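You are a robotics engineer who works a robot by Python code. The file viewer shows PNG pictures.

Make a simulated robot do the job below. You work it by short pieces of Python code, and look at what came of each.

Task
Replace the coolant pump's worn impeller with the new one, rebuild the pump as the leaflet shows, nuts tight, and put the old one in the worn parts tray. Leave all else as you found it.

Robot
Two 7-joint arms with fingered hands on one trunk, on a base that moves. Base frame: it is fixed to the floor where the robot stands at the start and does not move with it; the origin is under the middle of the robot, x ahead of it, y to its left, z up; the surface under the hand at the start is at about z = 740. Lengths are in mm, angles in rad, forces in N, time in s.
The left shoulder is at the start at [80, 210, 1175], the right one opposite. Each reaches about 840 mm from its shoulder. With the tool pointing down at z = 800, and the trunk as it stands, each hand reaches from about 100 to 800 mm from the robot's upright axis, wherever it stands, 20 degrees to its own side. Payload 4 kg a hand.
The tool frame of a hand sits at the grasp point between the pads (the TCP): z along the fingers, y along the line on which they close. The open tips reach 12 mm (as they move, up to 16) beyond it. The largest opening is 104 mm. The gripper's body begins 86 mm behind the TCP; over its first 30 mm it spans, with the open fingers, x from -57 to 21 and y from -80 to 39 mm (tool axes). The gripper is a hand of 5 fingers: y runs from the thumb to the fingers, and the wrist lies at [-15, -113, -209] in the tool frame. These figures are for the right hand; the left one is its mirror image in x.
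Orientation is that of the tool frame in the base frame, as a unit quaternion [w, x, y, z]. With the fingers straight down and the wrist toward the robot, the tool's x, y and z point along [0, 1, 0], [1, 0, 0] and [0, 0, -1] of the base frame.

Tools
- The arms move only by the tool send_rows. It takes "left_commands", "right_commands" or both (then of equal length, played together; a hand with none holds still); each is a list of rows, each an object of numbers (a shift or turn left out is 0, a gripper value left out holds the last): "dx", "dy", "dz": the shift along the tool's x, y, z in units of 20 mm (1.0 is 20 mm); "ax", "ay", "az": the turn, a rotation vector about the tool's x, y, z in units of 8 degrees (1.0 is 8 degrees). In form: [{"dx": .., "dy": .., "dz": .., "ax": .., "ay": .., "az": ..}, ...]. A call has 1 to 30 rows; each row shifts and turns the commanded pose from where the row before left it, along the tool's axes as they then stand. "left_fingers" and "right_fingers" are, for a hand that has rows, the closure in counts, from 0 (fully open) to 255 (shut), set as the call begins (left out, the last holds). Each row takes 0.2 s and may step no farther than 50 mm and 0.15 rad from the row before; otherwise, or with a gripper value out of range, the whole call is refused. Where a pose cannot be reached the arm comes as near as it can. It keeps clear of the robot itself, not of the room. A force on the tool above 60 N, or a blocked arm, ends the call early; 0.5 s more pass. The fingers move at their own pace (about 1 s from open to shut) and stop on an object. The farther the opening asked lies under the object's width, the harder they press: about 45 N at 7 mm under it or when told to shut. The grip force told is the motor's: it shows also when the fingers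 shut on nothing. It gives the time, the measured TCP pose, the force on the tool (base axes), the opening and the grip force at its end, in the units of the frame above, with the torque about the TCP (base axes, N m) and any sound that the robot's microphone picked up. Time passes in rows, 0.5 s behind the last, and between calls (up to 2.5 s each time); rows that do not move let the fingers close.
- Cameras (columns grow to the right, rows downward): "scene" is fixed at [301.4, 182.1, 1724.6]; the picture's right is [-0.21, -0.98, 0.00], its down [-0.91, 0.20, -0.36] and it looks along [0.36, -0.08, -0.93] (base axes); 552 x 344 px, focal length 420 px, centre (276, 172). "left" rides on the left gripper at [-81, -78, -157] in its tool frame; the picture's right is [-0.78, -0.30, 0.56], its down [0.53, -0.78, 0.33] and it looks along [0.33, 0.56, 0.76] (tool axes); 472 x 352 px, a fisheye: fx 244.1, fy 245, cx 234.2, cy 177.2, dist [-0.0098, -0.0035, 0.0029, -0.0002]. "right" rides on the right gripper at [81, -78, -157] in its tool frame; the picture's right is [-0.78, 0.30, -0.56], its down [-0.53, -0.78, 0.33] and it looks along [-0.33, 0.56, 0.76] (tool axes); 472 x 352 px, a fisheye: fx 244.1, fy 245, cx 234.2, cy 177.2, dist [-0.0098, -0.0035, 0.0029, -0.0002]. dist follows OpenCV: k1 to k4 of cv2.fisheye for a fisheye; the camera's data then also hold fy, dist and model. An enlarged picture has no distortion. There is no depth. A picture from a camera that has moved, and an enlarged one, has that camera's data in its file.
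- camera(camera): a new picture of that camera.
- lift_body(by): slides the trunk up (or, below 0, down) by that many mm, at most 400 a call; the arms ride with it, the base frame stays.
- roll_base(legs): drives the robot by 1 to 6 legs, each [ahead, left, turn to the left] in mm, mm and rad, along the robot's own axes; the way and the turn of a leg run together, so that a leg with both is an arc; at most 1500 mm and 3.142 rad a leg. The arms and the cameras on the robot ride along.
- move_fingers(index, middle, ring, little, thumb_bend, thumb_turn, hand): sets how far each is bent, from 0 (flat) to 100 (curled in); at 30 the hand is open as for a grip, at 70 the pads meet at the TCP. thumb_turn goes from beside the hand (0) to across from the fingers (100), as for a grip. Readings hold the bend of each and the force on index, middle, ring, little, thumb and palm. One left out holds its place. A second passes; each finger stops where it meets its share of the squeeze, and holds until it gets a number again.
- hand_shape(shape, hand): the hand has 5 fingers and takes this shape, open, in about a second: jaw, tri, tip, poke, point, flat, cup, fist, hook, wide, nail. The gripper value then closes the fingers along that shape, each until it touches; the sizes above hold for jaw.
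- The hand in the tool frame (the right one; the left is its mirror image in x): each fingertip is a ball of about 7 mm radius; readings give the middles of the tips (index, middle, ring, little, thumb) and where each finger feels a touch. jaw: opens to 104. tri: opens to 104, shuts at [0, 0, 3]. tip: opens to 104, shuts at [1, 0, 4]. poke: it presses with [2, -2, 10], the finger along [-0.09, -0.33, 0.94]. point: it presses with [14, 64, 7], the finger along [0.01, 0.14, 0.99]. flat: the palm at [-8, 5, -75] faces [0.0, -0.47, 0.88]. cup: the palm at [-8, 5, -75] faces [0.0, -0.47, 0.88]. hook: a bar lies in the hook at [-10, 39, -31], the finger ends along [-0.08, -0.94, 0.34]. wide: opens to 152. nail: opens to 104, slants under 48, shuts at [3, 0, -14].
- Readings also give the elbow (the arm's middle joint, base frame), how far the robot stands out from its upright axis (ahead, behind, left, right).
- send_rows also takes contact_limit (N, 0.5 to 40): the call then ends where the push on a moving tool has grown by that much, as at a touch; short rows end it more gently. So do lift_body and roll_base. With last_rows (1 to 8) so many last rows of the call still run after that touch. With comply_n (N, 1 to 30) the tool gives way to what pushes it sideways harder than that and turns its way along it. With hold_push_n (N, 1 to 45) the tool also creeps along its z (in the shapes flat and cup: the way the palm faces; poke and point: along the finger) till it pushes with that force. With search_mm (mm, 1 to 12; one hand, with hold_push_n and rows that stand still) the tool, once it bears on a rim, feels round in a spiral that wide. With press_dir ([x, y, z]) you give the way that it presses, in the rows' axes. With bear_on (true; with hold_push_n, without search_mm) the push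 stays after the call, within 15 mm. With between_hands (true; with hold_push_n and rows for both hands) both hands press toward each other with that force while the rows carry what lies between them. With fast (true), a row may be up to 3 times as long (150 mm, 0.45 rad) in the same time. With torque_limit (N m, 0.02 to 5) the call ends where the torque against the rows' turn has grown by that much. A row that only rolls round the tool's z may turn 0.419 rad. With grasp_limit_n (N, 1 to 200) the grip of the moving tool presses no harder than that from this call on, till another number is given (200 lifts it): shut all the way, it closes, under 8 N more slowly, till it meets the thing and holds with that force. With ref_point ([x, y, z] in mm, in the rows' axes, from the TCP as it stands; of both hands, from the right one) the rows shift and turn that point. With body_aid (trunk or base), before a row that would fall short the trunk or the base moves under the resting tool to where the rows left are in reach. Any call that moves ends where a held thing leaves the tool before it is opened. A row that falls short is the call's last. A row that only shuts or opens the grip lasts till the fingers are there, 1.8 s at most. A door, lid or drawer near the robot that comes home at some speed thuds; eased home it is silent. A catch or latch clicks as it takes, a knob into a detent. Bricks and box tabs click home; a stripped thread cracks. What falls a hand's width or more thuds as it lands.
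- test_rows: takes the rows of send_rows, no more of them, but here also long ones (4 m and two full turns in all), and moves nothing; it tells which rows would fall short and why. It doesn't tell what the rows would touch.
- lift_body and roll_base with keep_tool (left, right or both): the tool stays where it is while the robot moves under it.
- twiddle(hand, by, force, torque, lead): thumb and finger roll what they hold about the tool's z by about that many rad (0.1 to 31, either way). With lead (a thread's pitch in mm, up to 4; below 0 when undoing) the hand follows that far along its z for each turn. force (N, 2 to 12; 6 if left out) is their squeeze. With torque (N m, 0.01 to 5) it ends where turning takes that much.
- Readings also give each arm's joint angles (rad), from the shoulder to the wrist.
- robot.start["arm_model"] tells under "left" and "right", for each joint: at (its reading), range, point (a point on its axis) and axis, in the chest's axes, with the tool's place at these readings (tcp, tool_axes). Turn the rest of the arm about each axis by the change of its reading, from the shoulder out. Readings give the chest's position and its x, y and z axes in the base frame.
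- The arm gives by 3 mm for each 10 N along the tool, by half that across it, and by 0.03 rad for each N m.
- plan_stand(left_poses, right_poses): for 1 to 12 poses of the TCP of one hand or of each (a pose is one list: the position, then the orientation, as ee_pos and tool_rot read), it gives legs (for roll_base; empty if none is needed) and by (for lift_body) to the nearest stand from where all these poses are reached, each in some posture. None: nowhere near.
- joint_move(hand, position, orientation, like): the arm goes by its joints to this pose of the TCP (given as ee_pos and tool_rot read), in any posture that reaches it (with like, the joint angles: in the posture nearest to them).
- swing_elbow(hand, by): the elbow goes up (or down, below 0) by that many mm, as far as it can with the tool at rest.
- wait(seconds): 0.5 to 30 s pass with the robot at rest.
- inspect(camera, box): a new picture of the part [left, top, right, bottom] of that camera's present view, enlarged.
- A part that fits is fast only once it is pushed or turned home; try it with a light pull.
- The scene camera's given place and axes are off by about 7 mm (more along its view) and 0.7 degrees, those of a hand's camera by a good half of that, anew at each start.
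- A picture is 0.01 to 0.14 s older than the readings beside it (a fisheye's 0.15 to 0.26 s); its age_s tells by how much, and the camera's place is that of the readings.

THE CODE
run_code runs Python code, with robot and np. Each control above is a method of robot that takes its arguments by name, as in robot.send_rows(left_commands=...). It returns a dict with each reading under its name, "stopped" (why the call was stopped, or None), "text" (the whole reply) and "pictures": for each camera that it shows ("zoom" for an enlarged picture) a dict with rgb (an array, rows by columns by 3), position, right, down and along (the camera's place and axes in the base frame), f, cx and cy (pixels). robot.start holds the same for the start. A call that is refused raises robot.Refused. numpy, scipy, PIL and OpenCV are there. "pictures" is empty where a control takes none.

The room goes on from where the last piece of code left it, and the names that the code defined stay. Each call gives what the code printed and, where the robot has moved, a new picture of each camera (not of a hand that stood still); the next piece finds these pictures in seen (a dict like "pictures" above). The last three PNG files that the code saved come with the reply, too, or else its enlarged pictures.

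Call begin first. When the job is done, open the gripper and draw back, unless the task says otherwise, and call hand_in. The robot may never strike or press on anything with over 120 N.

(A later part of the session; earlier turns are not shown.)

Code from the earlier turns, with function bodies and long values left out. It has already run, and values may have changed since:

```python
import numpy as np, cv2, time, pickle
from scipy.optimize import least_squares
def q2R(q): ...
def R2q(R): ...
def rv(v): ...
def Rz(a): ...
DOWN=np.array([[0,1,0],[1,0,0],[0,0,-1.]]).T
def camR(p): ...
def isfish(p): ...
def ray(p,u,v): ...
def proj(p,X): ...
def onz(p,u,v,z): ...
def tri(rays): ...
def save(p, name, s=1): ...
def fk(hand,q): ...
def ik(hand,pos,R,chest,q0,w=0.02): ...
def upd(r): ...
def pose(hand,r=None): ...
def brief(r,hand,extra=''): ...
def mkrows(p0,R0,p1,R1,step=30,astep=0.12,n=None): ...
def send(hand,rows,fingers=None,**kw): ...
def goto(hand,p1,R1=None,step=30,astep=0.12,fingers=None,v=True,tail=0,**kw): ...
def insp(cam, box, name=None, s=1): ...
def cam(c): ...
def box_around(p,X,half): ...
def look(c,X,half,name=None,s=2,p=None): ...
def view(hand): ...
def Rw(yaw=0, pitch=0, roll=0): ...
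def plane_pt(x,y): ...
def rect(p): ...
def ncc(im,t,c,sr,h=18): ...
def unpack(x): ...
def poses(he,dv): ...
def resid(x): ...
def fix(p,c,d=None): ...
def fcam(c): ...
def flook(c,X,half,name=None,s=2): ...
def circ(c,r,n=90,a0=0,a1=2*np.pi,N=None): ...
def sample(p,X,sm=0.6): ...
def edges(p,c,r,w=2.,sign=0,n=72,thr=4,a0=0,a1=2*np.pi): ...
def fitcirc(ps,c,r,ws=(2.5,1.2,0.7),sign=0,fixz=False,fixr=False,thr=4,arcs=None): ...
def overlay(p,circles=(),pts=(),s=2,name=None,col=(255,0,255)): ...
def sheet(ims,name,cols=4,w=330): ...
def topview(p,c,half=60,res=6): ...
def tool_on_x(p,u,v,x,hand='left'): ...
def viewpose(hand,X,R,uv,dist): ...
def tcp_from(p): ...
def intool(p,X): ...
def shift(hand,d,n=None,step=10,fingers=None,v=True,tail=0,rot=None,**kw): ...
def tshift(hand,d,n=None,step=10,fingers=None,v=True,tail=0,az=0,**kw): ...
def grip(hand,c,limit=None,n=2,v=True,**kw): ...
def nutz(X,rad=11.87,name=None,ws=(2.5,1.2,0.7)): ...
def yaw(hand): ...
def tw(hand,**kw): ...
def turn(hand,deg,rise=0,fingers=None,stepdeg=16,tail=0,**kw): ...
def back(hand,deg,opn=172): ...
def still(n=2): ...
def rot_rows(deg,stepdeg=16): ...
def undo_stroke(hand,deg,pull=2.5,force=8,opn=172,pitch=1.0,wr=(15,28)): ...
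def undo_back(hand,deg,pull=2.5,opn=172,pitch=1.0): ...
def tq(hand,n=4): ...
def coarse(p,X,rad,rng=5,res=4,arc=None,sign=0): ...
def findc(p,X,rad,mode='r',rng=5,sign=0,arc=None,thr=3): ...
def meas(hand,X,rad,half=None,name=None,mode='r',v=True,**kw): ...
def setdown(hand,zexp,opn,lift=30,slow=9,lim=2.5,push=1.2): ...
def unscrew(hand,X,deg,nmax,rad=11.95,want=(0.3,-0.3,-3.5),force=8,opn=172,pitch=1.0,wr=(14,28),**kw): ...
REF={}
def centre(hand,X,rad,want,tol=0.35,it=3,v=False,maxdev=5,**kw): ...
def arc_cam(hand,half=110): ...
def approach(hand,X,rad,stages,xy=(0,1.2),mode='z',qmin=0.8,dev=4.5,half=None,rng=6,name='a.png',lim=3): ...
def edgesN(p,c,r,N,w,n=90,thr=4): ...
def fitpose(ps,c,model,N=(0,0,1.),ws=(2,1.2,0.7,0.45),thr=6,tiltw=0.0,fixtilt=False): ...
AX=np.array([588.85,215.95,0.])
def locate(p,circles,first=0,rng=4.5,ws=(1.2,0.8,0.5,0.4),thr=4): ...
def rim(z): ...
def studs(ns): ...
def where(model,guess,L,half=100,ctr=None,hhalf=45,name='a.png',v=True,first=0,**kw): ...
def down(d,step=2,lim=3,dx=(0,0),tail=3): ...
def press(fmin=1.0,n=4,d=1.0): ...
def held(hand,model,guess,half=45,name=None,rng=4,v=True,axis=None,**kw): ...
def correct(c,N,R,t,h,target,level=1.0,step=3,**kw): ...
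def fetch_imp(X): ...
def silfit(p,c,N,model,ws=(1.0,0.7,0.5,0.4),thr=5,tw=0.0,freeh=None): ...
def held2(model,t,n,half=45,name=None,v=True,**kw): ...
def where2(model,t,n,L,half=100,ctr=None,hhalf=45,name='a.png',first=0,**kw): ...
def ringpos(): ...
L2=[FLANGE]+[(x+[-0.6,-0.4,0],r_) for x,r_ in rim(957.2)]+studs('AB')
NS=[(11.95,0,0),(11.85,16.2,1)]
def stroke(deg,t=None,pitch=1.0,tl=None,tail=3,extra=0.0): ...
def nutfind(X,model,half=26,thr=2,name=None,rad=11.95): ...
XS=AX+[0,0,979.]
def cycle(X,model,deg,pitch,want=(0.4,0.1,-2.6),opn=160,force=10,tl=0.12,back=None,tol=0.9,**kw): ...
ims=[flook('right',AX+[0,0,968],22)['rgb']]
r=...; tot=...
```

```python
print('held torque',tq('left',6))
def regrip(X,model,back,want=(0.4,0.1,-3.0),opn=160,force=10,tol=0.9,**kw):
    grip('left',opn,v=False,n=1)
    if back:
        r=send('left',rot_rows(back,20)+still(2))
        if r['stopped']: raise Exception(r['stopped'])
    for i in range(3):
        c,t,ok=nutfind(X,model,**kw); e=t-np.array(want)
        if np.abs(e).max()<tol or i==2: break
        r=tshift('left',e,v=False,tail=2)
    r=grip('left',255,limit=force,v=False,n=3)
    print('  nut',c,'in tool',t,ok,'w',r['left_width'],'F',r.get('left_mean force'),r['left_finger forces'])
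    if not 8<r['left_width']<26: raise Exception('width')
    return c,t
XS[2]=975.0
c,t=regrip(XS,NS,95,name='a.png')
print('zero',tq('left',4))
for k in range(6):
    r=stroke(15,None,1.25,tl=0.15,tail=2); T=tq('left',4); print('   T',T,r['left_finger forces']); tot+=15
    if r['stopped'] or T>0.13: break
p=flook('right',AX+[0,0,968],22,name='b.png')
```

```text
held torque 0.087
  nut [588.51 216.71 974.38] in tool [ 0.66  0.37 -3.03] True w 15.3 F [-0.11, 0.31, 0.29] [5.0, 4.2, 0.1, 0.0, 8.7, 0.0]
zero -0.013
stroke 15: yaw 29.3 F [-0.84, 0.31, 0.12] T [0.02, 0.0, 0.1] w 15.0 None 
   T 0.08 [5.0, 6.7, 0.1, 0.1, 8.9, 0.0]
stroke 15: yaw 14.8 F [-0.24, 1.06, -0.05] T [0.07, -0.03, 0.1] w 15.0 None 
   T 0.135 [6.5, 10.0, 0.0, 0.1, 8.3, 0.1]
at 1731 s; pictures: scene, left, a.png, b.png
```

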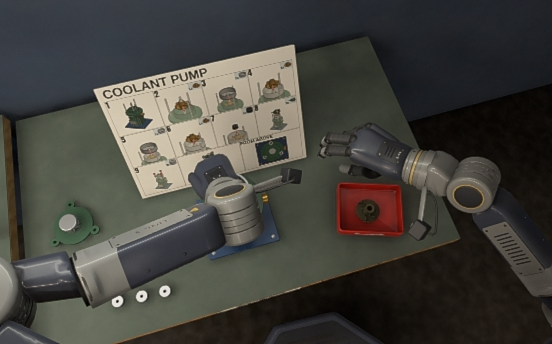

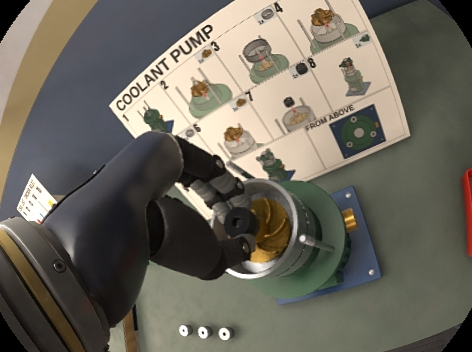

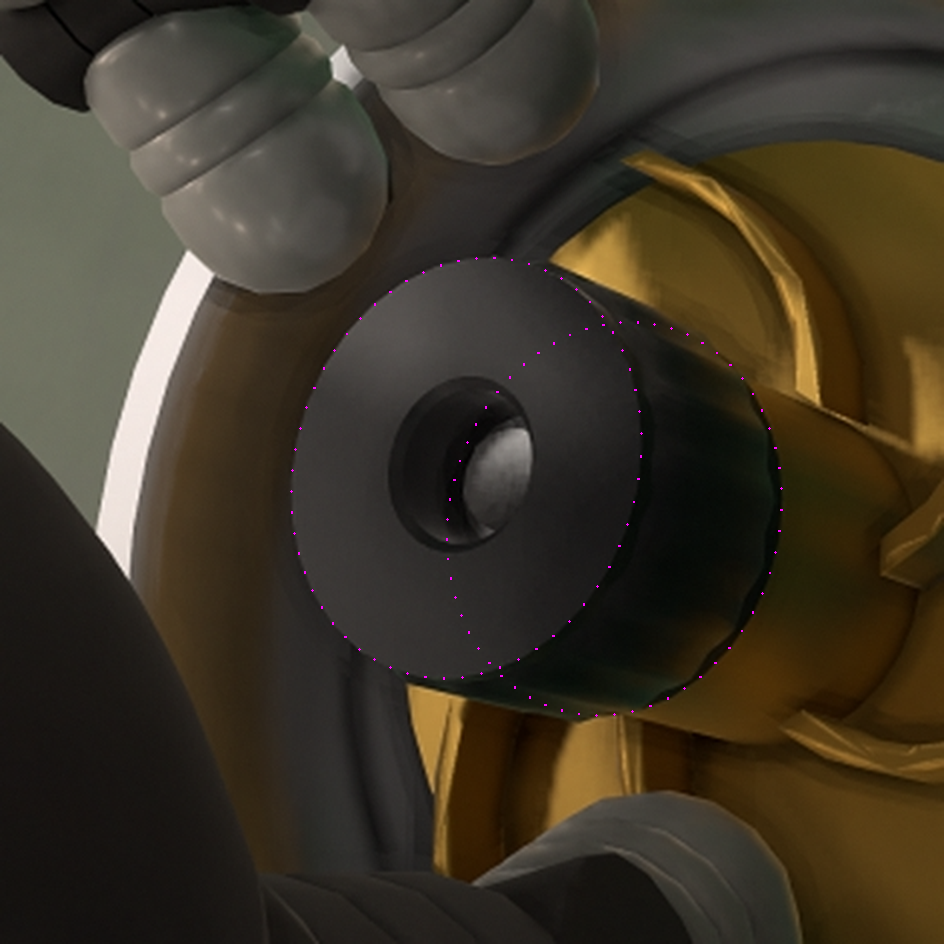

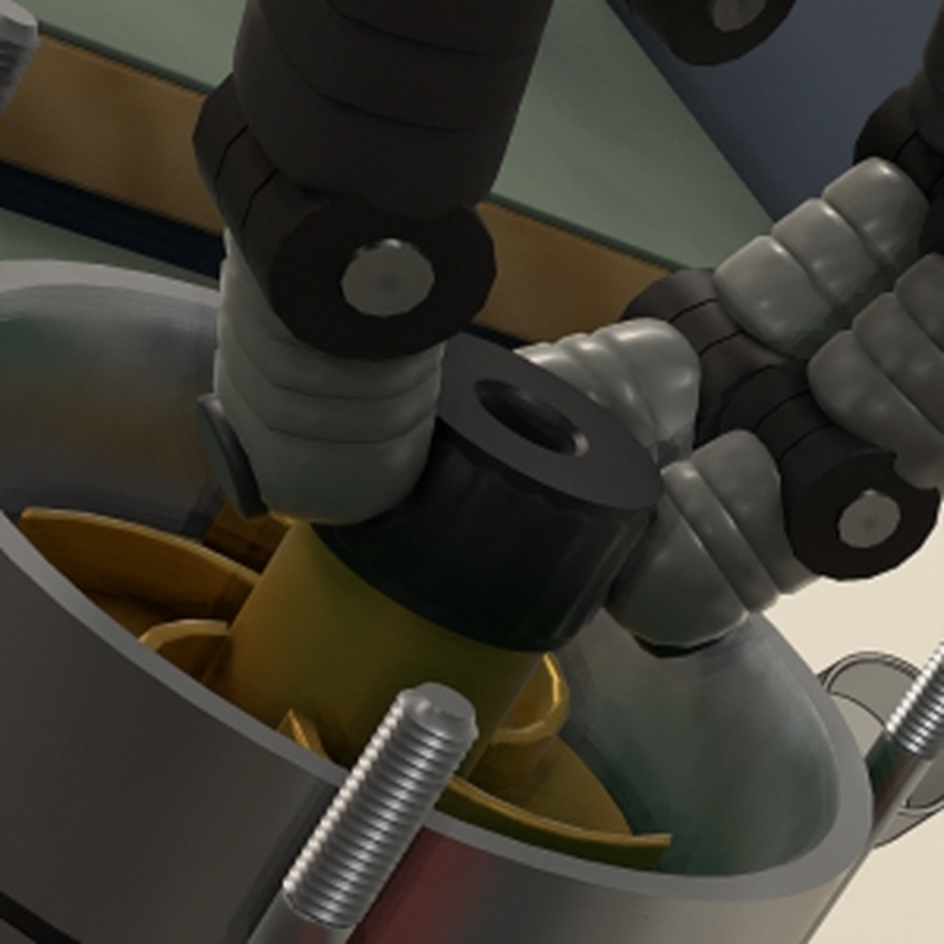

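```python
ims=[flook('right',AX+[0,0,968],18)['rgb']]
for k in range(3):
    r=stroke(12,None,0,tl=0.12,tail=2); T=tq('left',5); print('   T',T,r['left_finger forces'],r.get('left_touch')); tot+=12
    ims.append(flook('right',AX+[0,0,968],18)['rgb'])
    if r['stopped'] or T>0.19: break
sheet(ims,'a.png',2,700)
```

```text
stroke 12: yaw 2.4 F [0.63, 3.65, 0.22] T [0.04, -0.02, 0.12] w 14.5 None 
   T 0.15 [6.1, 10.4, 0.1, 0.0, 9.5, 0.1] [[-5.5, 9.4, 3.7], [5.0, 9.7, 7.3], None, None, [0.9, -10.8, 3.5]]
stroke 12: yaw -9.5 F [0.5, 3.0, 0.13] T [0.07, -0.02, 0.16] w 14.5 None 
   T 0.156 [6.0, 10.3, 0.0, 0.1, 10.1, 0.1] [[-6.3, 9.9, 3.6], [4.7, 10.1, 6.3], None, None, [0.4, -11.1, 3.0]]
stroke 12: yaw -21.5 F [0.85, 2.83, 0.22] T [0.05, -0.02, 0.19] w 14.5 None 
   T 0.202 [6.3, 12.0, 0.1, 0.1, 10.4, 0.0] [[-5.9, 9.7, 3.7], [5.0, 10.0, 7.0], None, None, [-0.2, -11.6, 3.3]]
at 1742 s; pictures: scene, left, a.png
```

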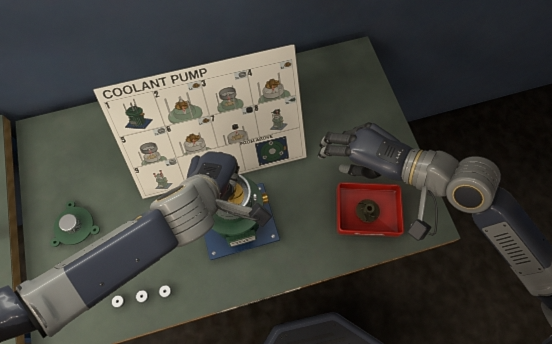

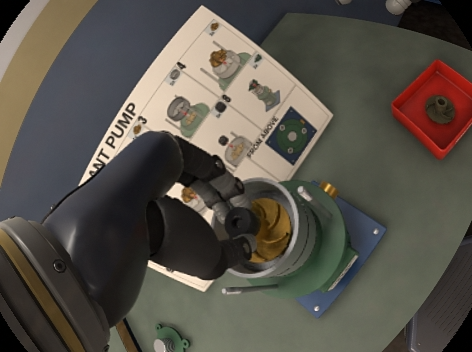

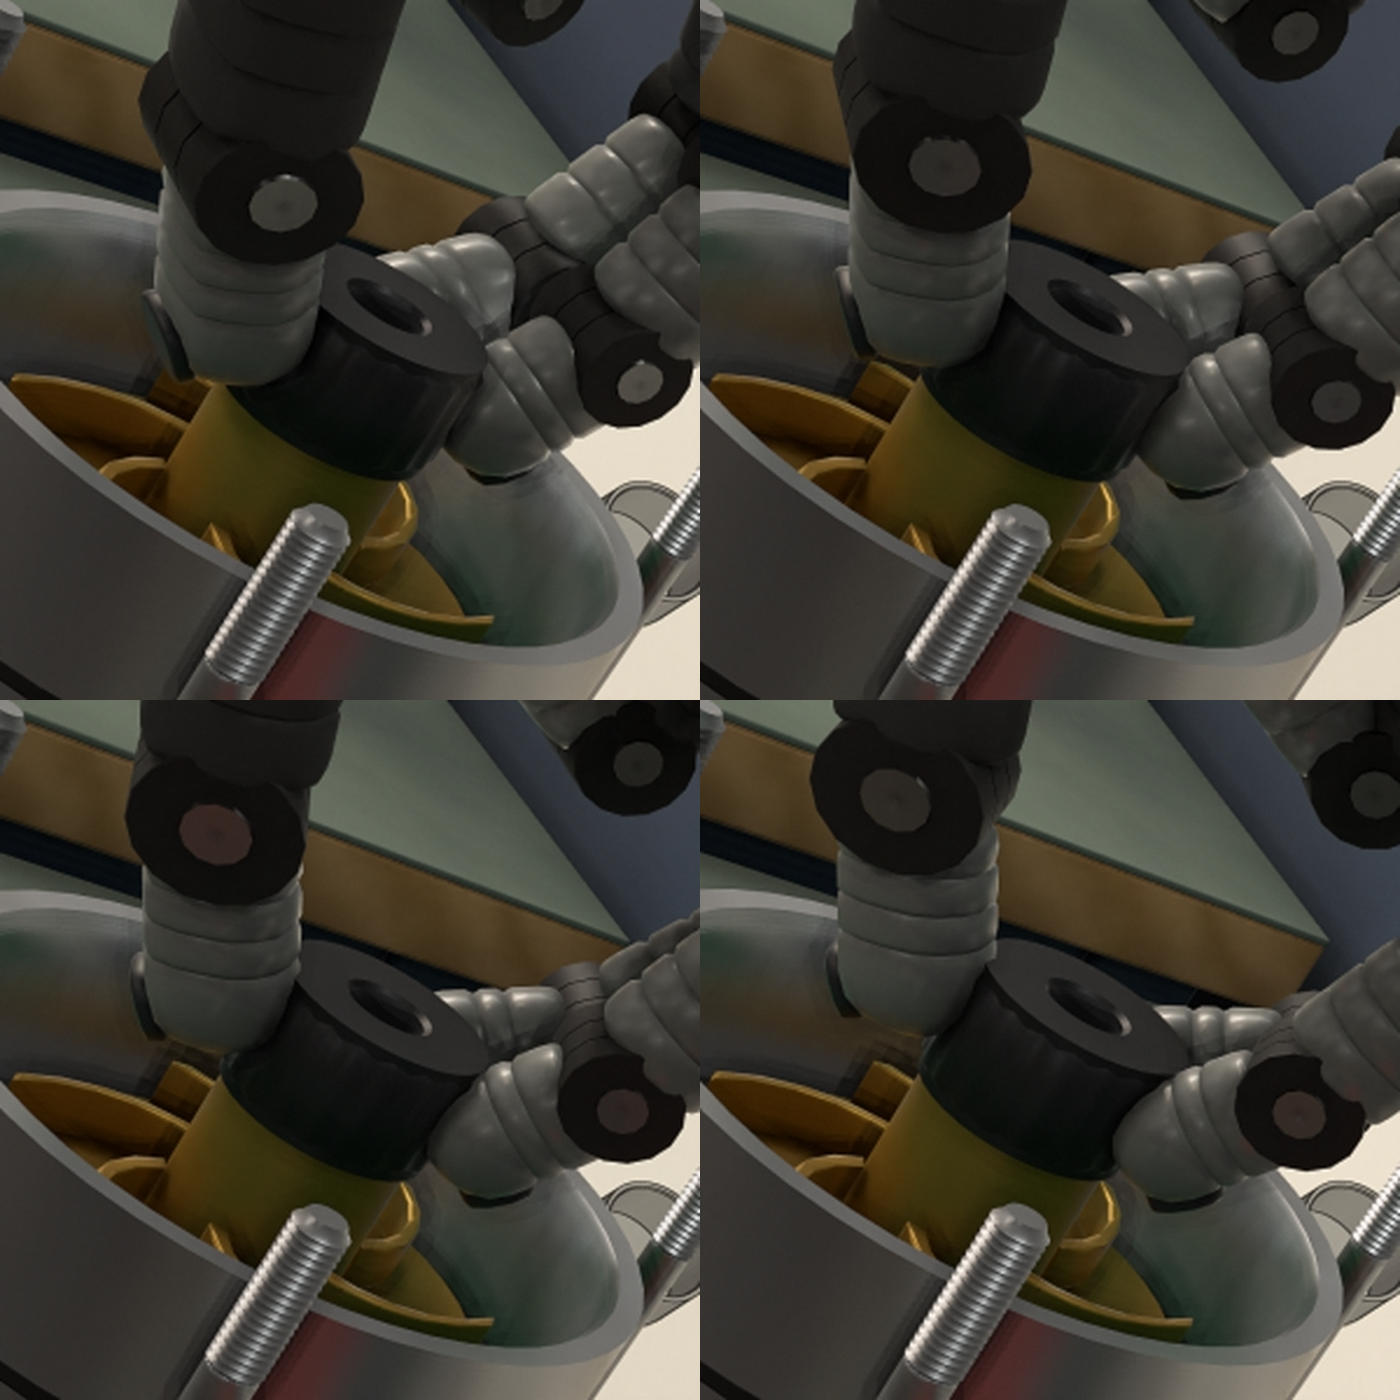

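```python
r=grip('left',160,n=2)
r=shift('left',[0,0,25],step=5,contact_limit=4,tail=1); assert not r['stopped']
r=goto('left',[AX[0],AX[1],1035],Rw(20),step=10,astep=0.1,tail=2)
p=flook('left',AX+[0,0,930],100); pc,d,q=locate(p,L2); print(d,q)
p2=flook('left',AX+[0,0,965],55); p2=dict(p2); p2['position']=p2['position']-d
c,N,q,m=silfit(p2,AX+[0,0,975.2],[0,0,1],NS,thr=2,tw=2); print('nut top',c-AX,np.degrees(N[:2]),q)
c1,r1,q1,m=fitcirc([p2],AX+[0,0,957.2],42,ws=(1.5,1,0.6),fixz=True); print('ring',c1-AX,r1,q1)
overlay(p2,[(c,11.95),(c1,r1)],name='a.png')
p=flook('right',AX+[0,0,945],75)
sheet([REF['open'][1]['rgb'],p['rgb']],'b.png',2,750)
```

```text
grip t=1744.1 left p=[588.7 214.8 970.7] rot=[  0.33   0.   -21.76] F=[-0.4 -0.3  0.7] T=[ 0.06 -0.01  0.  ] w=38.8 g=0.0 ff=[0.1, 0.0, 0.0, 0.0, 0.0, 0.0] stop=None 
   tips [[-9.0, 25.8, 3.3], [9.9, 26.8, 3.7], [24.7, -7.5, -55.4], [36.3, -8.3, -62.0], [0.8, -27.4, 2.6]]
 t=1745.8 left p=[587.7 214.7 995. ] rot=[  0.33   0.   -21.76] F=[ 0.2 -0.5  0.3] T=[-0.01 -0.01  0.01] w=38.8 g=0.0 ff=[0.1, 0.0, 0.0, 0.0, 0.1, 0.0] stop=None 
 t=1747.8 left p=[ 587.4  216.3 1035.3] rot=[-0.33  0.   20.04] F=[-0.8 -0.1 -0.3] T=[-0.02  0.01 -0.02] w=38.8 g=0.0 ff=[0.0, 0.1, 0.0, 0.0, 0.1, 0.0] stop=None 
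[-0.04 -0.38  0.93] [(25, 50), (99, 101), (81, 88), (19, 21), (16, 24)]
nut top [  0.2    0.34 974.34] [0.02 0.23] [(42, 48), (15, 20)]
ring [ -0.66  -0.42 957.2 ] 41.96890178490492 0.9393939393939394
at 1748 s; pictures: scene, left, a.png, b.png
```

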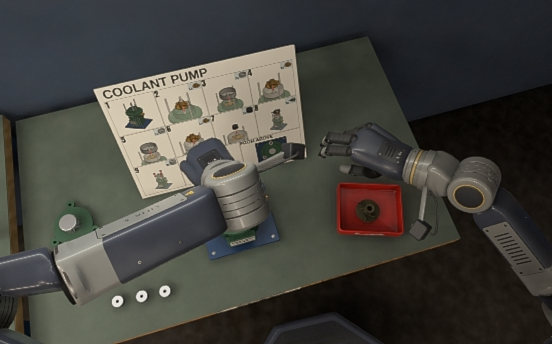

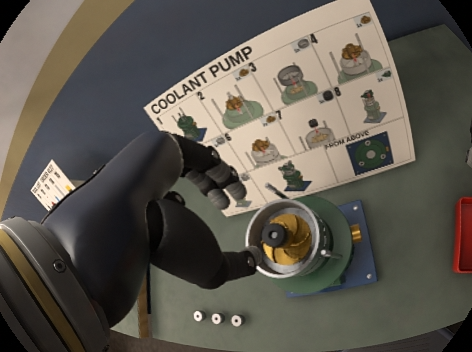

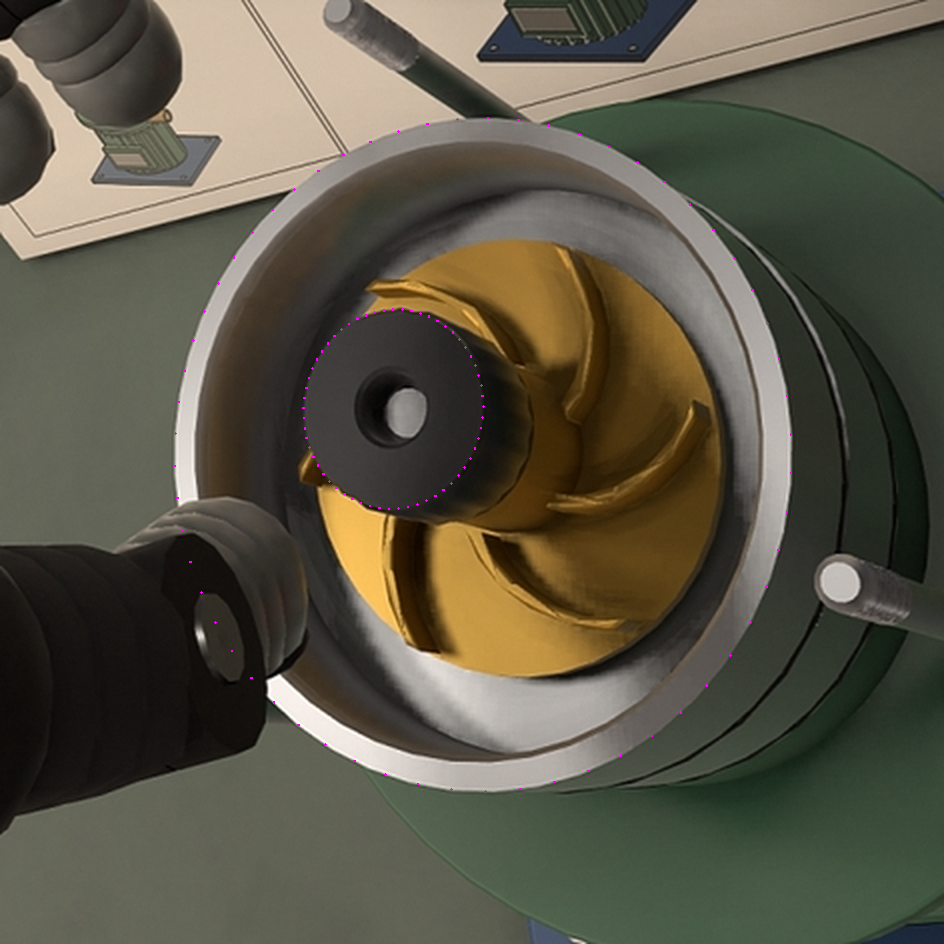

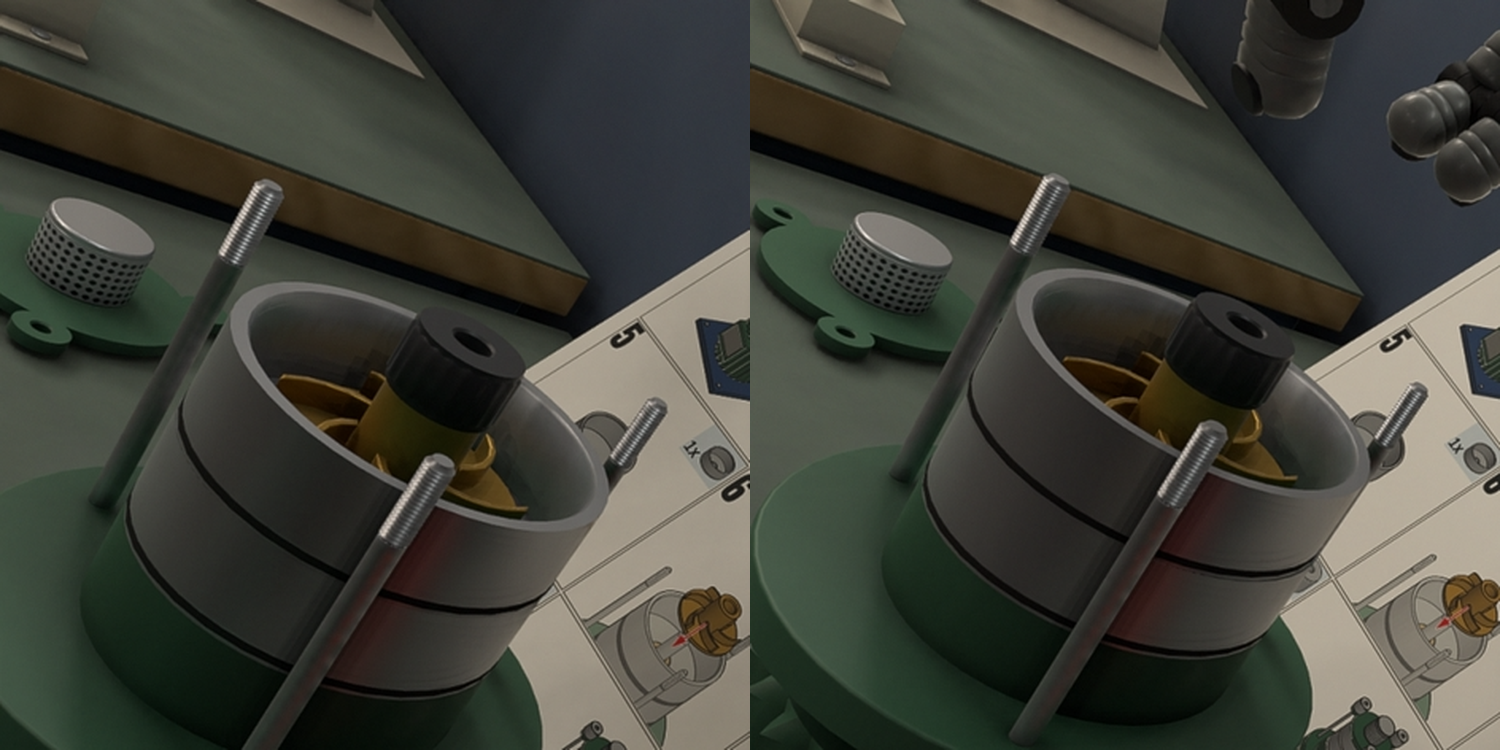

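```python
r=goto('left',[630,500,1020],Rw(5),step=25,astep=0.08,tail=0,fingers=110)
X=np.array([657.5,603.8,778.])
r=goto('left',[X[0],X[1],850],DOWN,step=20,tail=2); print(r['left_elbow'],r['left_width'])
p=flook('left',X-[0,0,20],80,name='b.png')
c,t,p=meas('left',X,19.5,half=40,mode='z',rng=6,name='a.png')
```

```text
t=1751.2 left p=[ 631.   500.5 1022.6] rot=[0.41 0.24 5.11] F=[-0.5 -0.7  0.1] T=[ 0.02 -0.01 -0.02] w=58.0 g=0.1 ff=[0.1, 0.0, 0.0, 0.0, 0.0, 0.0] stop=None 
 t=1754.7 left p=[659.1 605.3 850.6] rot=[-0.16 -0.16  0.16] F=[0.8 0.1 0.3] T=[-0.01  0.01 -0.03] w=58.1 g=0.1 ff=[0.0, 0.0, 0.0, 0.0, 0.1, 0.0] stop=None 
[262.5, 551.7, 1145.2] 58.1
meas left: c=[659.3 602.3 778. ] r=19.41 q=0.98 n=66 tool=[-1.91 -1.42 72.32]
at 1755 s; pictures: scene, left, b.png, a.png
```

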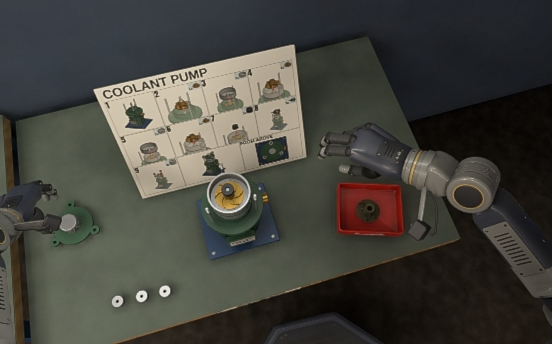

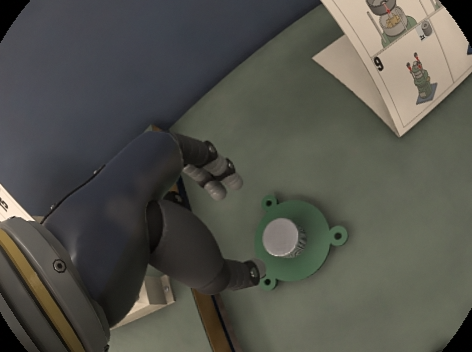

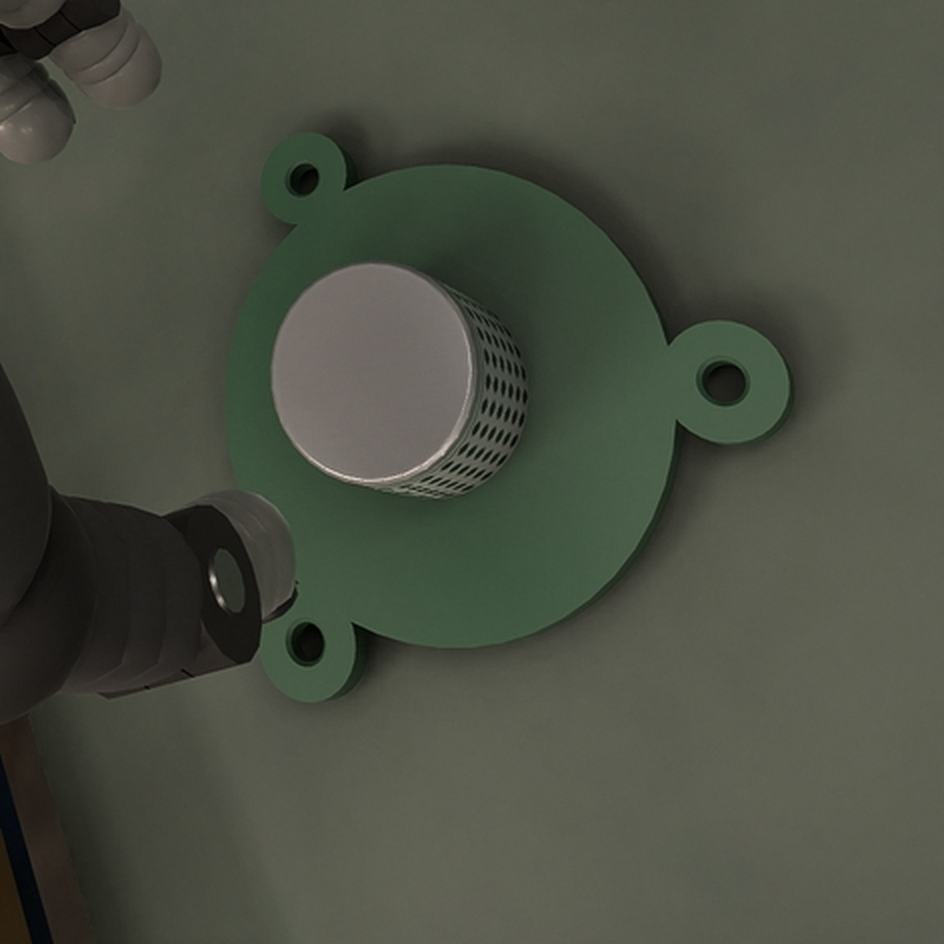

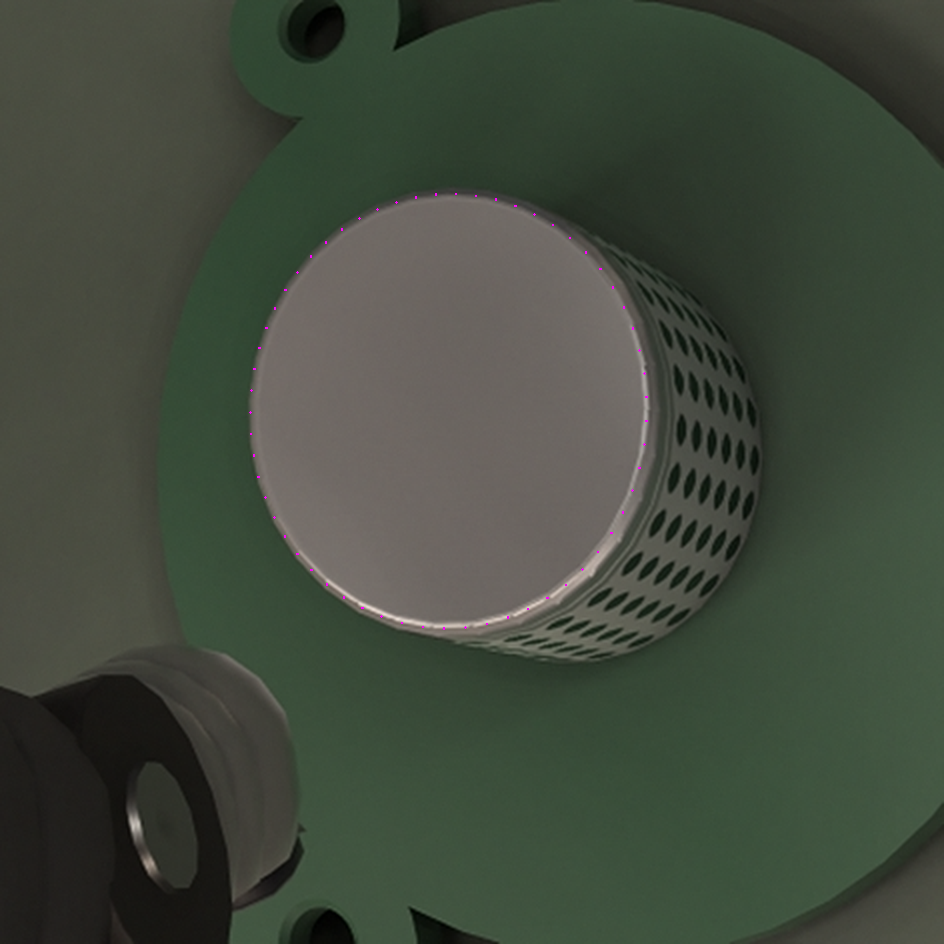

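```python
p=flook('left',X-[0,0,20],80)
ck,rk,qk,m=findc(p,c,19.45,'z',rng=2); print('knob',ck,rk,qk)
for z in (751,752,753,754):
    cp,rp,qp,m=fitcirc([p],[ck[0],ck[1],z],45.5,ws=(2.5,1.5,0.8,0.5),fixz=True,thr=3); print('plate',cp,rp,qp,m)
zp=752.5
for a in (4,124,-116):
    g=np.array([ck[0]+54*np.cos(np.radians(a)),ck[1]+54*np.sin(np.radians(a)),zp])
    cl,rl,ql,m=findc(p,g,10.5,'z',rng=4,thr=2); ch,rh,qh,m=fitcirc([p],cl,4.2,ws=(0.7,0.5,0.3),fixz=True,thr=2)
    d=cl-ck; d2=ch-ck; print(a,'lug',cl,round(rl,2),round(ql,2),round(np.hypot(*d[:2]),2),round(np.degrees(np.arctan2(d[1],d[0])),2),'hole',round(rh,2),round(qh,2),round(np.hypot(*d2[:2]),2),round(np.degrees(np.arctan2(d2[1],d2[0])),2))
```

```text
knob [659.04 602.21 778.  ] 19.46921032657621 0.9838709677419355
plate [658.56 601.37 751.  ] 45.87924750514398 0.9682539682539683 63
plate [658.28 601.1  752.  ] 45.71449793317126 0.9682539682539683 63
plate [657.99 600.78 753.  ] 45.533295674409125 0.9838709677419355 62
plate [657.69 600.49 754.  ] 45.3389171022268 0.953125 64
4 lug [711.44 606.8  752.5 ] 10.41 0.94 52.6 5.01 hole 4.06 1.0 52.49 5.33
124 lug [626.4  644.14 752.5 ] 10.4 0.92 53.14 127.9 hole 4.06 1.0 53.44 127.95
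-116 lug [636.55 551.91 752.5 ] 10.43 0.97 55.1 -114.09 hole 4.34 1.0 55.13 -114.03
at 1755 s; pictures: 2287_zoom.png
```

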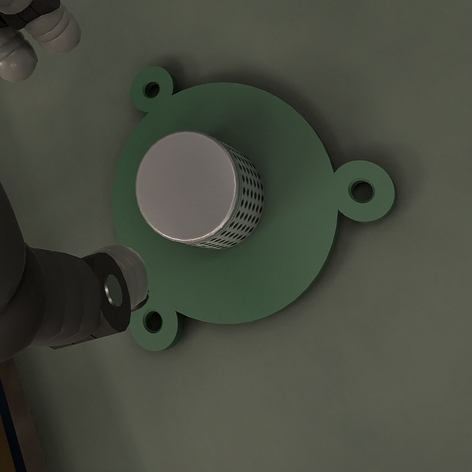

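```python
def edges3(p,c,r_,Rm,w,a0,a1,n,thr):
    a=np.linspace(a0,a1,n,endpoint=False); dirs=(Rm@np.c_[np.cos(a),np.sin(a),0*a].T).T
    s=np.linspace(-w,w,int(2*w/0.08)+1); Xs=c+dirs[:,None,:]*(r_+s)[None,:,None]
    I=sample(p,Xs,0.8); G=np.gradient(I,s,axis=1); g=np.linalg.norm(G,axis=2); out=[]
    for i in range(n):
        if np.isnan(g[i]).any(): continue
        j=g[i].argmax()
        if 0<j<len(s)-1 and g[i,j]>thr: out.append(Xs[i,j])
    return np.array(out).reshape(-1,3)
def COV(hole=4.25,hk=26.0,rk=19.6):
    L=[((0,0,hk),rk,0,2*np.pi,60)]
    for k in range(3):
        a=k*2*np.pi/3; xy=(54*np.cos(a),54*np.sin(a),0)
        L+=[((0,0,0),46.0,a+0.2,a+2*np.pi/3-0.2,40),(xy,10.5,a-2.2,a+2.2,36),(xy,hole,0,2*np.pi,24)]
    return L
def fit6(p,c,Rm,L,ws=(1.5,1.0,0.7,0.5,0.4),thr=4,tw=0.0):
    o=p['position']; c=np.array(c,float); Rm=np.array(Rm,float)
    for w in ws:
        D=[]
        for xy,r_,a0,a1,n in L:
            E=edges3(p,c+Rm@np.array(xy,float),r_,Rm,min(w,r_*0.2),a0,a1,n,thr); d=E-o; D.append(d/np.linalg.norm(d,axis=1)[:,None])
        def res(x):
            R1=rv(x[3:6]/50)@Rm; nrm=R1[:,2]; out=[]
            for (xy,r_,a0,a1,n),d in zip(L,D):
                cc=x[:3]+R1@np.array(xy,float); s=((cc-o)@nrm)/(d@nrm); out.append(np.linalg.norm(o+s[:,None]*d-cc,axis=1)-r_)
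            return out
        s=least_squares(lambda x: np.concatenate(res(x)+[tw*x[3:5]]),np.r_[c,0,0,0],loss='cauchy',f_scale=w/5)
        rr=res(s.x); c=s.x[:3]; Rm=rv(s.x[3:6]/50)@Rm
    return c,Rm,[(int((np.abs(e)<0.15).sum()),len(e)) for e in rr],[round(float(np.median(e)),2) if len(e) else None for e in rr]
def show6(p,c,Rm,L,**kw): return overlay(p,[(c+Rm@np.array(xy,float),r_,Rm[:,2]) for xy,r_,a0,a1,n in L if r_!=46 or a0<1],**kw)
def ypr(Rm): return np.degrees([Rm[0,2],Rm[1,2],np.arctan2(Rm[1,0],Rm[0,0])])
cc,Rm,q,md=fit6(p,[658.7,601.5,750.6],Rz(np.radians(6.2)),COV()); print(cc,ypr(Rm),q,md)
r=goto('left',[658.7,601.5,815],Rw(39),step=10,astep=0.08,tail=2); print(r['left_elbow'],r["left joints allow a turn about the tool's z of"])
p=flook('left',cc+[0,0,5],80)
ck,rk,qk,m=findc(p,cc+[0,0,26],19.6,'z',rng=5); print(ck,rk,qk)
cc,Rm,q,md=fit6(p,ck-[0,0,26],Rm,COV()); print(cc,ypr(Rm),q,md)
show6(p,cc,Rm,COV(),name='a.png')
```

```text
[658.67 601.53 750.65] [-0.    0.21  6.25] [(9, 18), (18, 31), (30, 35), (11, 13), (39, 40), (25, 27), (10, 18), (34, 37), (35, 36), (16, 17)] [-0.04, -0.03, 0.01, -0.06, -0.01, 0.02, 0.02, -0.01, -0.0, 0.09]
 t=1757.7 left p=[659.7 599.9 812.2] rot=[ 0.   -0.17 38.97] F=[0.1 0.  0.4] T=[0.02 0.01 0.  ] w=58.1 g=0.0 ff=[0.1, 0.0, 0.0, 0.0, 0.1, 0.0] stop=None 
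[287.0, 547.6, 1150.3] [0.175, -1.396]
[657.52 602.45 776.65] 19.3025308304586 0.9558823529411765
[657.68 601.63 749.27] [-0.05  0.15  6.5 ] [(9, 27), (30, 38), (26, 34), (11, 18), (21, 22), (14, 18), (12, 17), (37, 40), (35, 36), (14, 15)] [0.1, -0.02, -0.0, -0.01, -0.04, -0.03, -0.02, 0.01, -0.0, 0.1]
at 1758 s; pictures: scene, left, a.png
```

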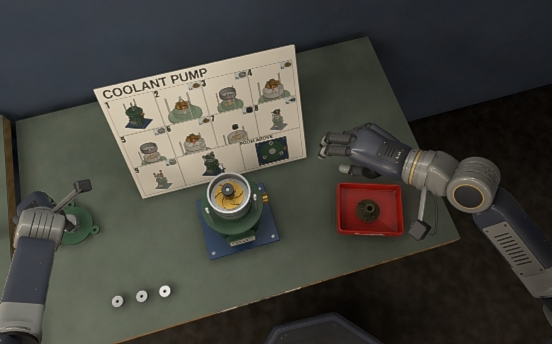

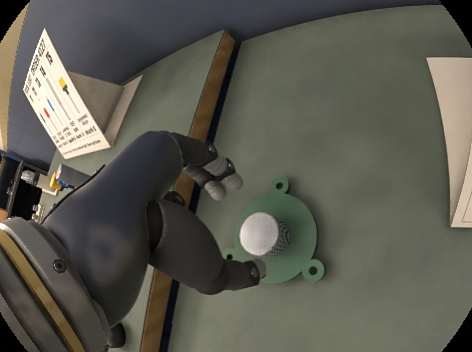

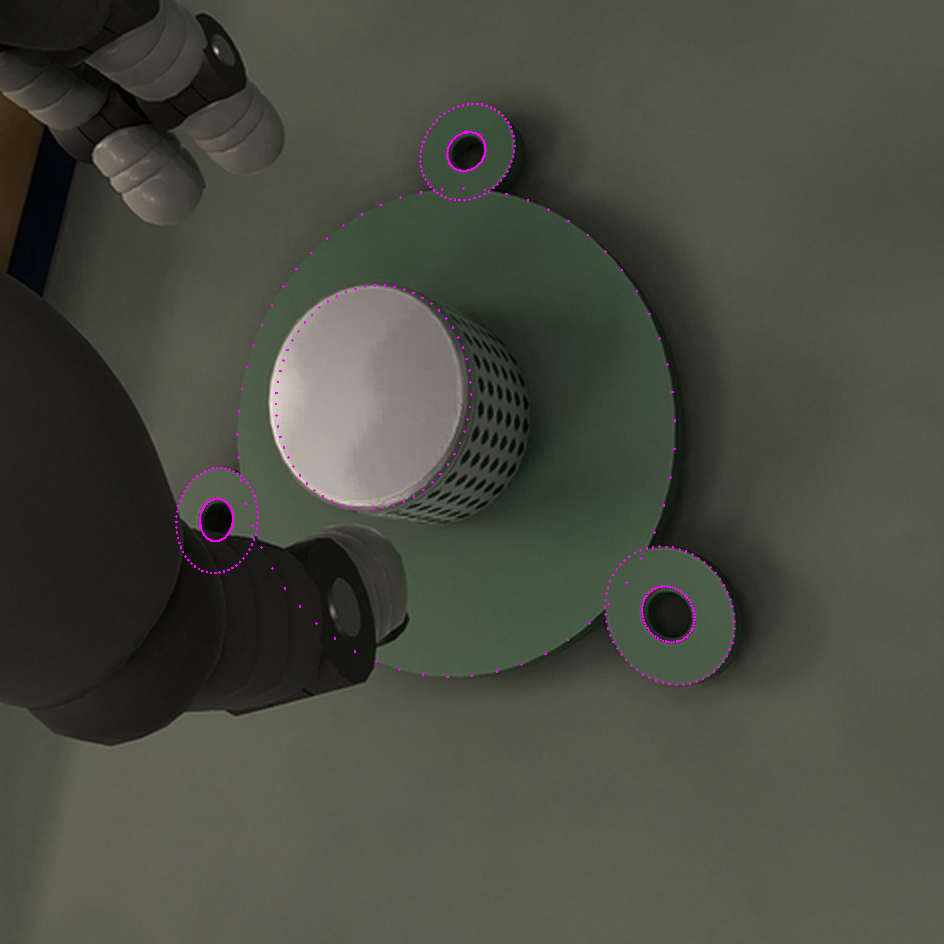

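```python
CV=COV(hk=28.5,rk=19.2)
def coverpose(tc,Rc,half=78,name=None,ws=(2.0,1.5,1.0,0.7,0.5,0.4),**kw):
    P,R=pose('left'); p=flook('left',P+R@(tc+[0,0,-3]),half); P,R=tcp_from(p)
    c,Rm,q,md=fit6(p,P+R@tc,R@Rc,CV,ws=ws,**kw); t1=R.T@(c-P)
    print('cover: plate in tool',t1,'world tilt/yaw',ypr(Rm),q)
    im=show6(p,c,Rm,CV,s=1.6,name=name)
    return t1,R.T@Rm,im
P,R=tcp_from(p); tc=R.T@(cc-P); Rc=R.T@Rm; print(tc)
want=np.array([0.3,0.3,20.0])
r=tshift('left',tc-want-[0,0,16],step=5,contact_limit=3,tail=2); assert not r['stopped']
tc,Rc,im=coverpose(want+[0,0,16],Rc,ws=(3,2,1.5,1,0.7,0.5,0.4))
r=tshift('left',tc-want,step=3,contact_limit=3,tail=2); assert not r['stopped']
tc,Rc,im=coverpose(want,Rc,ws=(3,2,1.5,1,0.7,0.5,0.4),name='a.png')
```

```text
[ 2.77 -0.95 64.09]
 t=1759.5 left p=[657.2 600.5 784.5] rot=[ 0.   -0.17 38.97] F=[-0.3  0.3 -0.4] T=[-0.03  0.01 -0.01] w=58.1 g=0.2 ff=[0.0, 0.0, 0.1, 0.1, 0.0, 0.0] stop=None 
cover: plate in tool [ 0.05  1.2  34.77] world tilt/yaw [-0.1   0.14  6.37] [(28, 53), (25, 37), (21, 36), (16, 19), (16, 19), (0, 0), (0, 0), (29, 40), (36, 36), (13, 19)]
 t=1761.1 left p=[656.7 600.6 770. ] rot=[-0.08 -0.08 38.97] F=[ 0.1 -0.7  0.9] T=[ 0.02 -0.01  0.02] w=58.1 g=0.0 ff=[0.1, 0.0, 0.0, 0.0, 0.1, 0.1] stop=None 
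cover: plate in tool [-0.19  0.54 18.68] world tilt/yaw [0.18 0.14 6.39] [(24, 41), (7, 12), (25, 35), (13, 19), (7, 11), (0, 0), (0, 0), (37, 40), (31, 36), (20, 21)]
at 1761 s; pictures: scene, left, a.png
```

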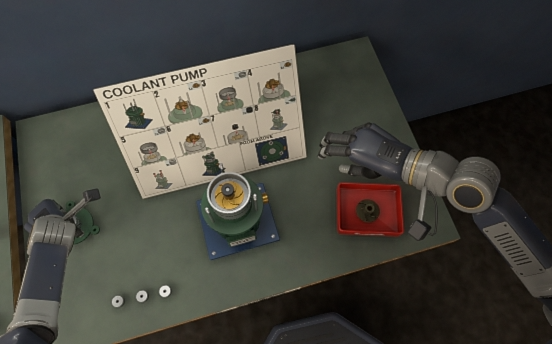

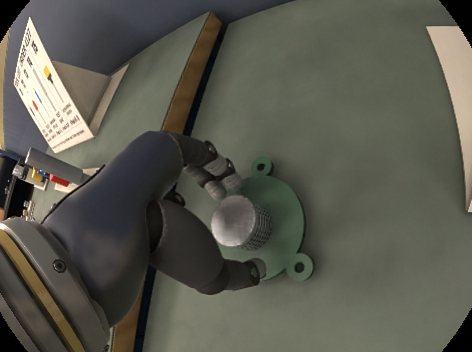

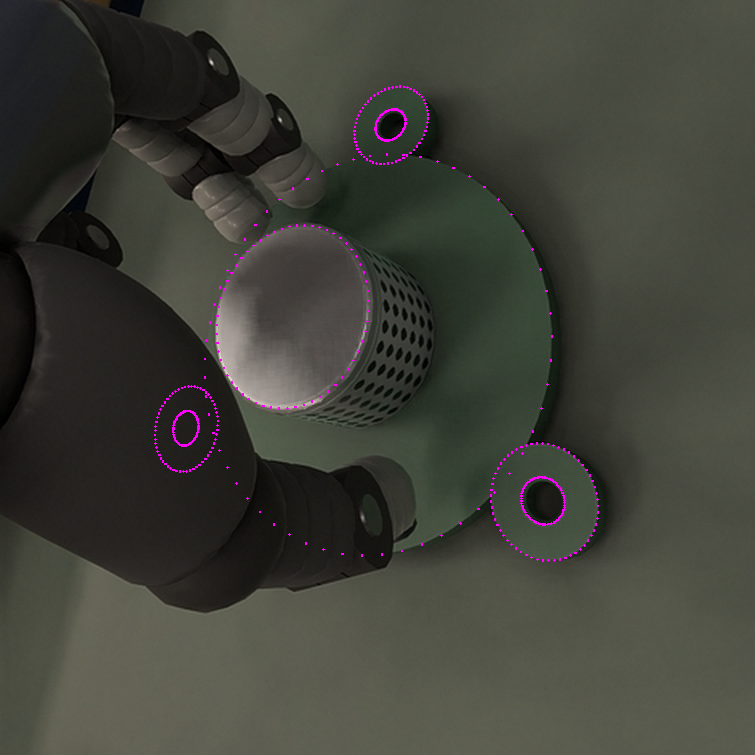

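```python
r=grip('left',255,limit=16,n=4); print(r.get('left_touch'))
r=tshift('left',[0,0,-25],step=4,tail=4); print(r['left_mean force'],r.get('left_touch'))
tc,Rc,im=coverpose(tc,Rc,name='a.png')
```

```text
grip t=1763.6 left p=[657.1 600.6 770. ] rot=[ 0.   -0.17 38.97] F=[ 1.6 -0.1  0.1] T=[0.   0.02 0.  ] w=31.4 g=14.6 ff=[7.8, 6.3, 0.1, 0.1, 12.4, 0.0] stop=None 
   tips [[-9.7, 22.2, 4.2], [9.0, 22.1, 3.9], [24.9, -6.5, -64.2], [35.9, -5.7, -69.7], [0.3, -23.7, 2.8]]
[[-6.8, 19.4, 3.7], [7.7, 18.1, 4.2], None, None, [-0.7, -18.7, 2.4]]
 t=1766.0 left p=[656.6 601.7 795. ] rot=[ 0.08 -0.08 39.18] F=[-0.2  0.4 -3.8] T=[-0.02  0.01 -0.01] w=30.4 g=15.9 ff=[8.2, 7.2, 0.0, 0.0, 14.3, 0.1] stop=None 
[0.13, -0.23, -4.28] [[-6.3, 17.7, 3.8], [7.2, 18.0, 3.9], None, None, [-0.8, -19.0, 3.0]]
cover: plate in tool [ 0.59 -0.36 19.74] world tilt/yaw [ 0.38 -0.54  6.47] [(23, 43), (13, 23), (26, 34), (9, 17), (24, 27), (0, 0), (0, 0), (36, 40), (34, 36), (11, 22)]
at 1766 s; pictures: scene, left, a.png
```

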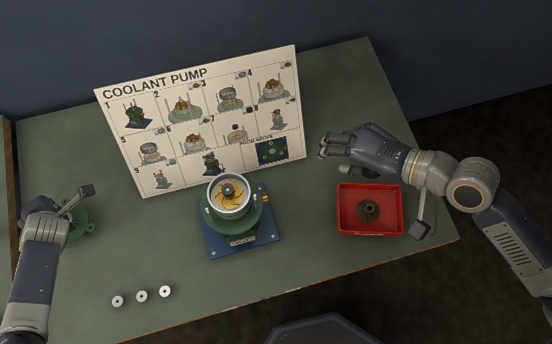

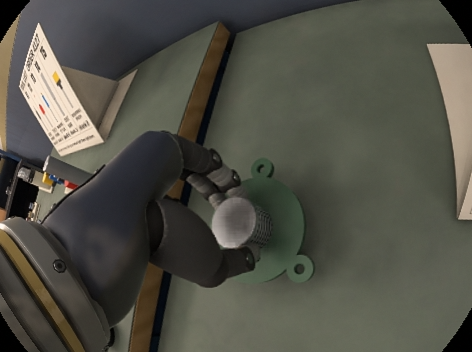

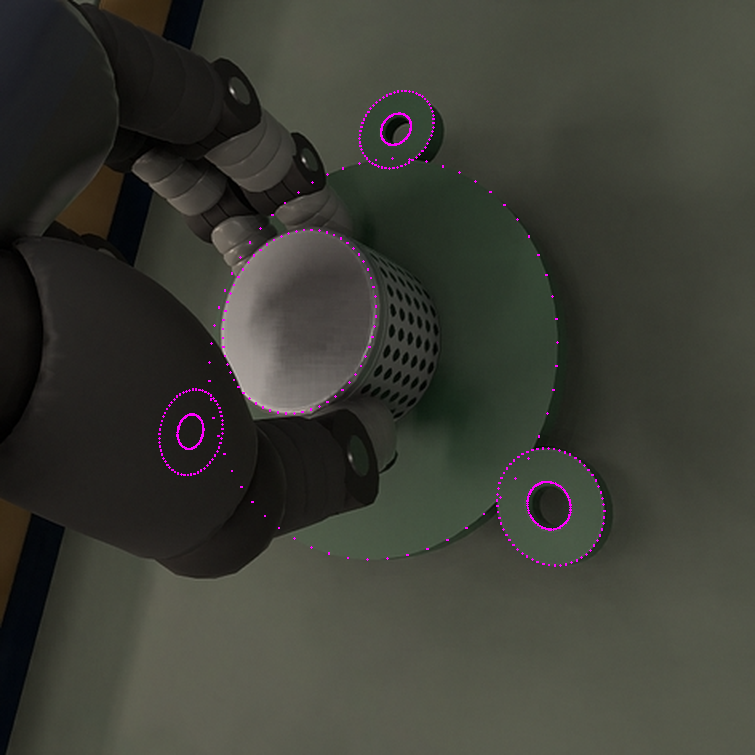

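```python
r=goto('left',[630,560,1040],Rw(37),step=18,tail=1)
r=goto('left',[AX[0],AX[1],1035],Rw(37),step=14,astep=0.06,tail=3); print(r['left_elbow'],r.get('left_touch'))
def wherecov(tc,Rc,L,name='a.png',**kw):
    p=flook('left',AX+[0,0,935],105); pc,d,q=locate(p,L)
    tc,Rc,im=coverpose(tc,Rc,**kw); P,R=tcp_from(pc); c=P+R@tc; Rm=R@Rc
    e=[(c+Rm@[54*np.cos(a),54*np.sin(a),0])[:2]-(AX[:2]+54*np.array([np.cos(a+np.radians(4.24)),np.sin(a+np.radians(4.24))])) for a in np.radians([0,-120,120])]
    print('  plate',c-AX,'tilt/yaw',ypr(Rm),'lug errors A,B,C',np.round(e,2).tolist(),'| d',d,q)
    sheet([overlay(pc,L,s=1.6),im],name,2,750)
    return c,Rm,tc,Rc,P,R
def correctcov(c,Rm,tc,P,R,target,step=3,**kw):
    W=Rz(np.radians(4.24))@Rm.T; P1=np.array(target)-W@(c-P)
    return send('left',mkrows(P,R,P1,W@R,step,0.02)+still(3),**kw)
c,Rm,tc,Rc,P,R=wherecov(tc,Rc,L2)
```

```text
t=1769.2 left p=[ 630.9  562.6 1039.9] rot=[-0.08  0.08 36.61] F=[ 1.  -0.1 -2.7] T=[-0.06  0.01 -0.01] w=30.2 g=15.6 ff=[8.3, 7.4, 0.0, 0.0, 14.0, 0.1] stop=None 
 t=1775.5 left p=[ 588.5  212.6 1036.3] rot=[ 0.    0.33 37.18] F=[ 0.9  0.2 -3.6] T=[ 0.01  0.   -0.01] w=30.3 g=16.6 ff=[9.4, 8.1, 0.0, 0.0, 15.2, 0.0] stop=None 
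[427.6, 449.0, 1284.6] [[-5.6, 18.2, 4.8], [6.9, 18.5, 3.9], None, None, [-0.1, -19.9, 2.8]]
cover: plate in tool [ 0.15 -0.63 19.77] world tilt/yaw [0.13 0.42 4.5 ] [(21, 40), (17, 25), (20, 26), (11, 19), (16, 24), (0, 0), (0, 0), (36, 37), (31, 34), (8, 24)]
  plate [  -0.48   -4.58 1016.42] tilt/yaw [0.13 0.42 4.5 ] lug errors A,B,C [[-0.5, -4.33], [-0.25, -4.69], [-0.68, -4.72]] | d [-1.01  1.23  0.06] [(47, 57), (19, 36), (27, 33), (0, 0), (0, 0)]
at 1776 s; pictures: scene, left, a.png
```

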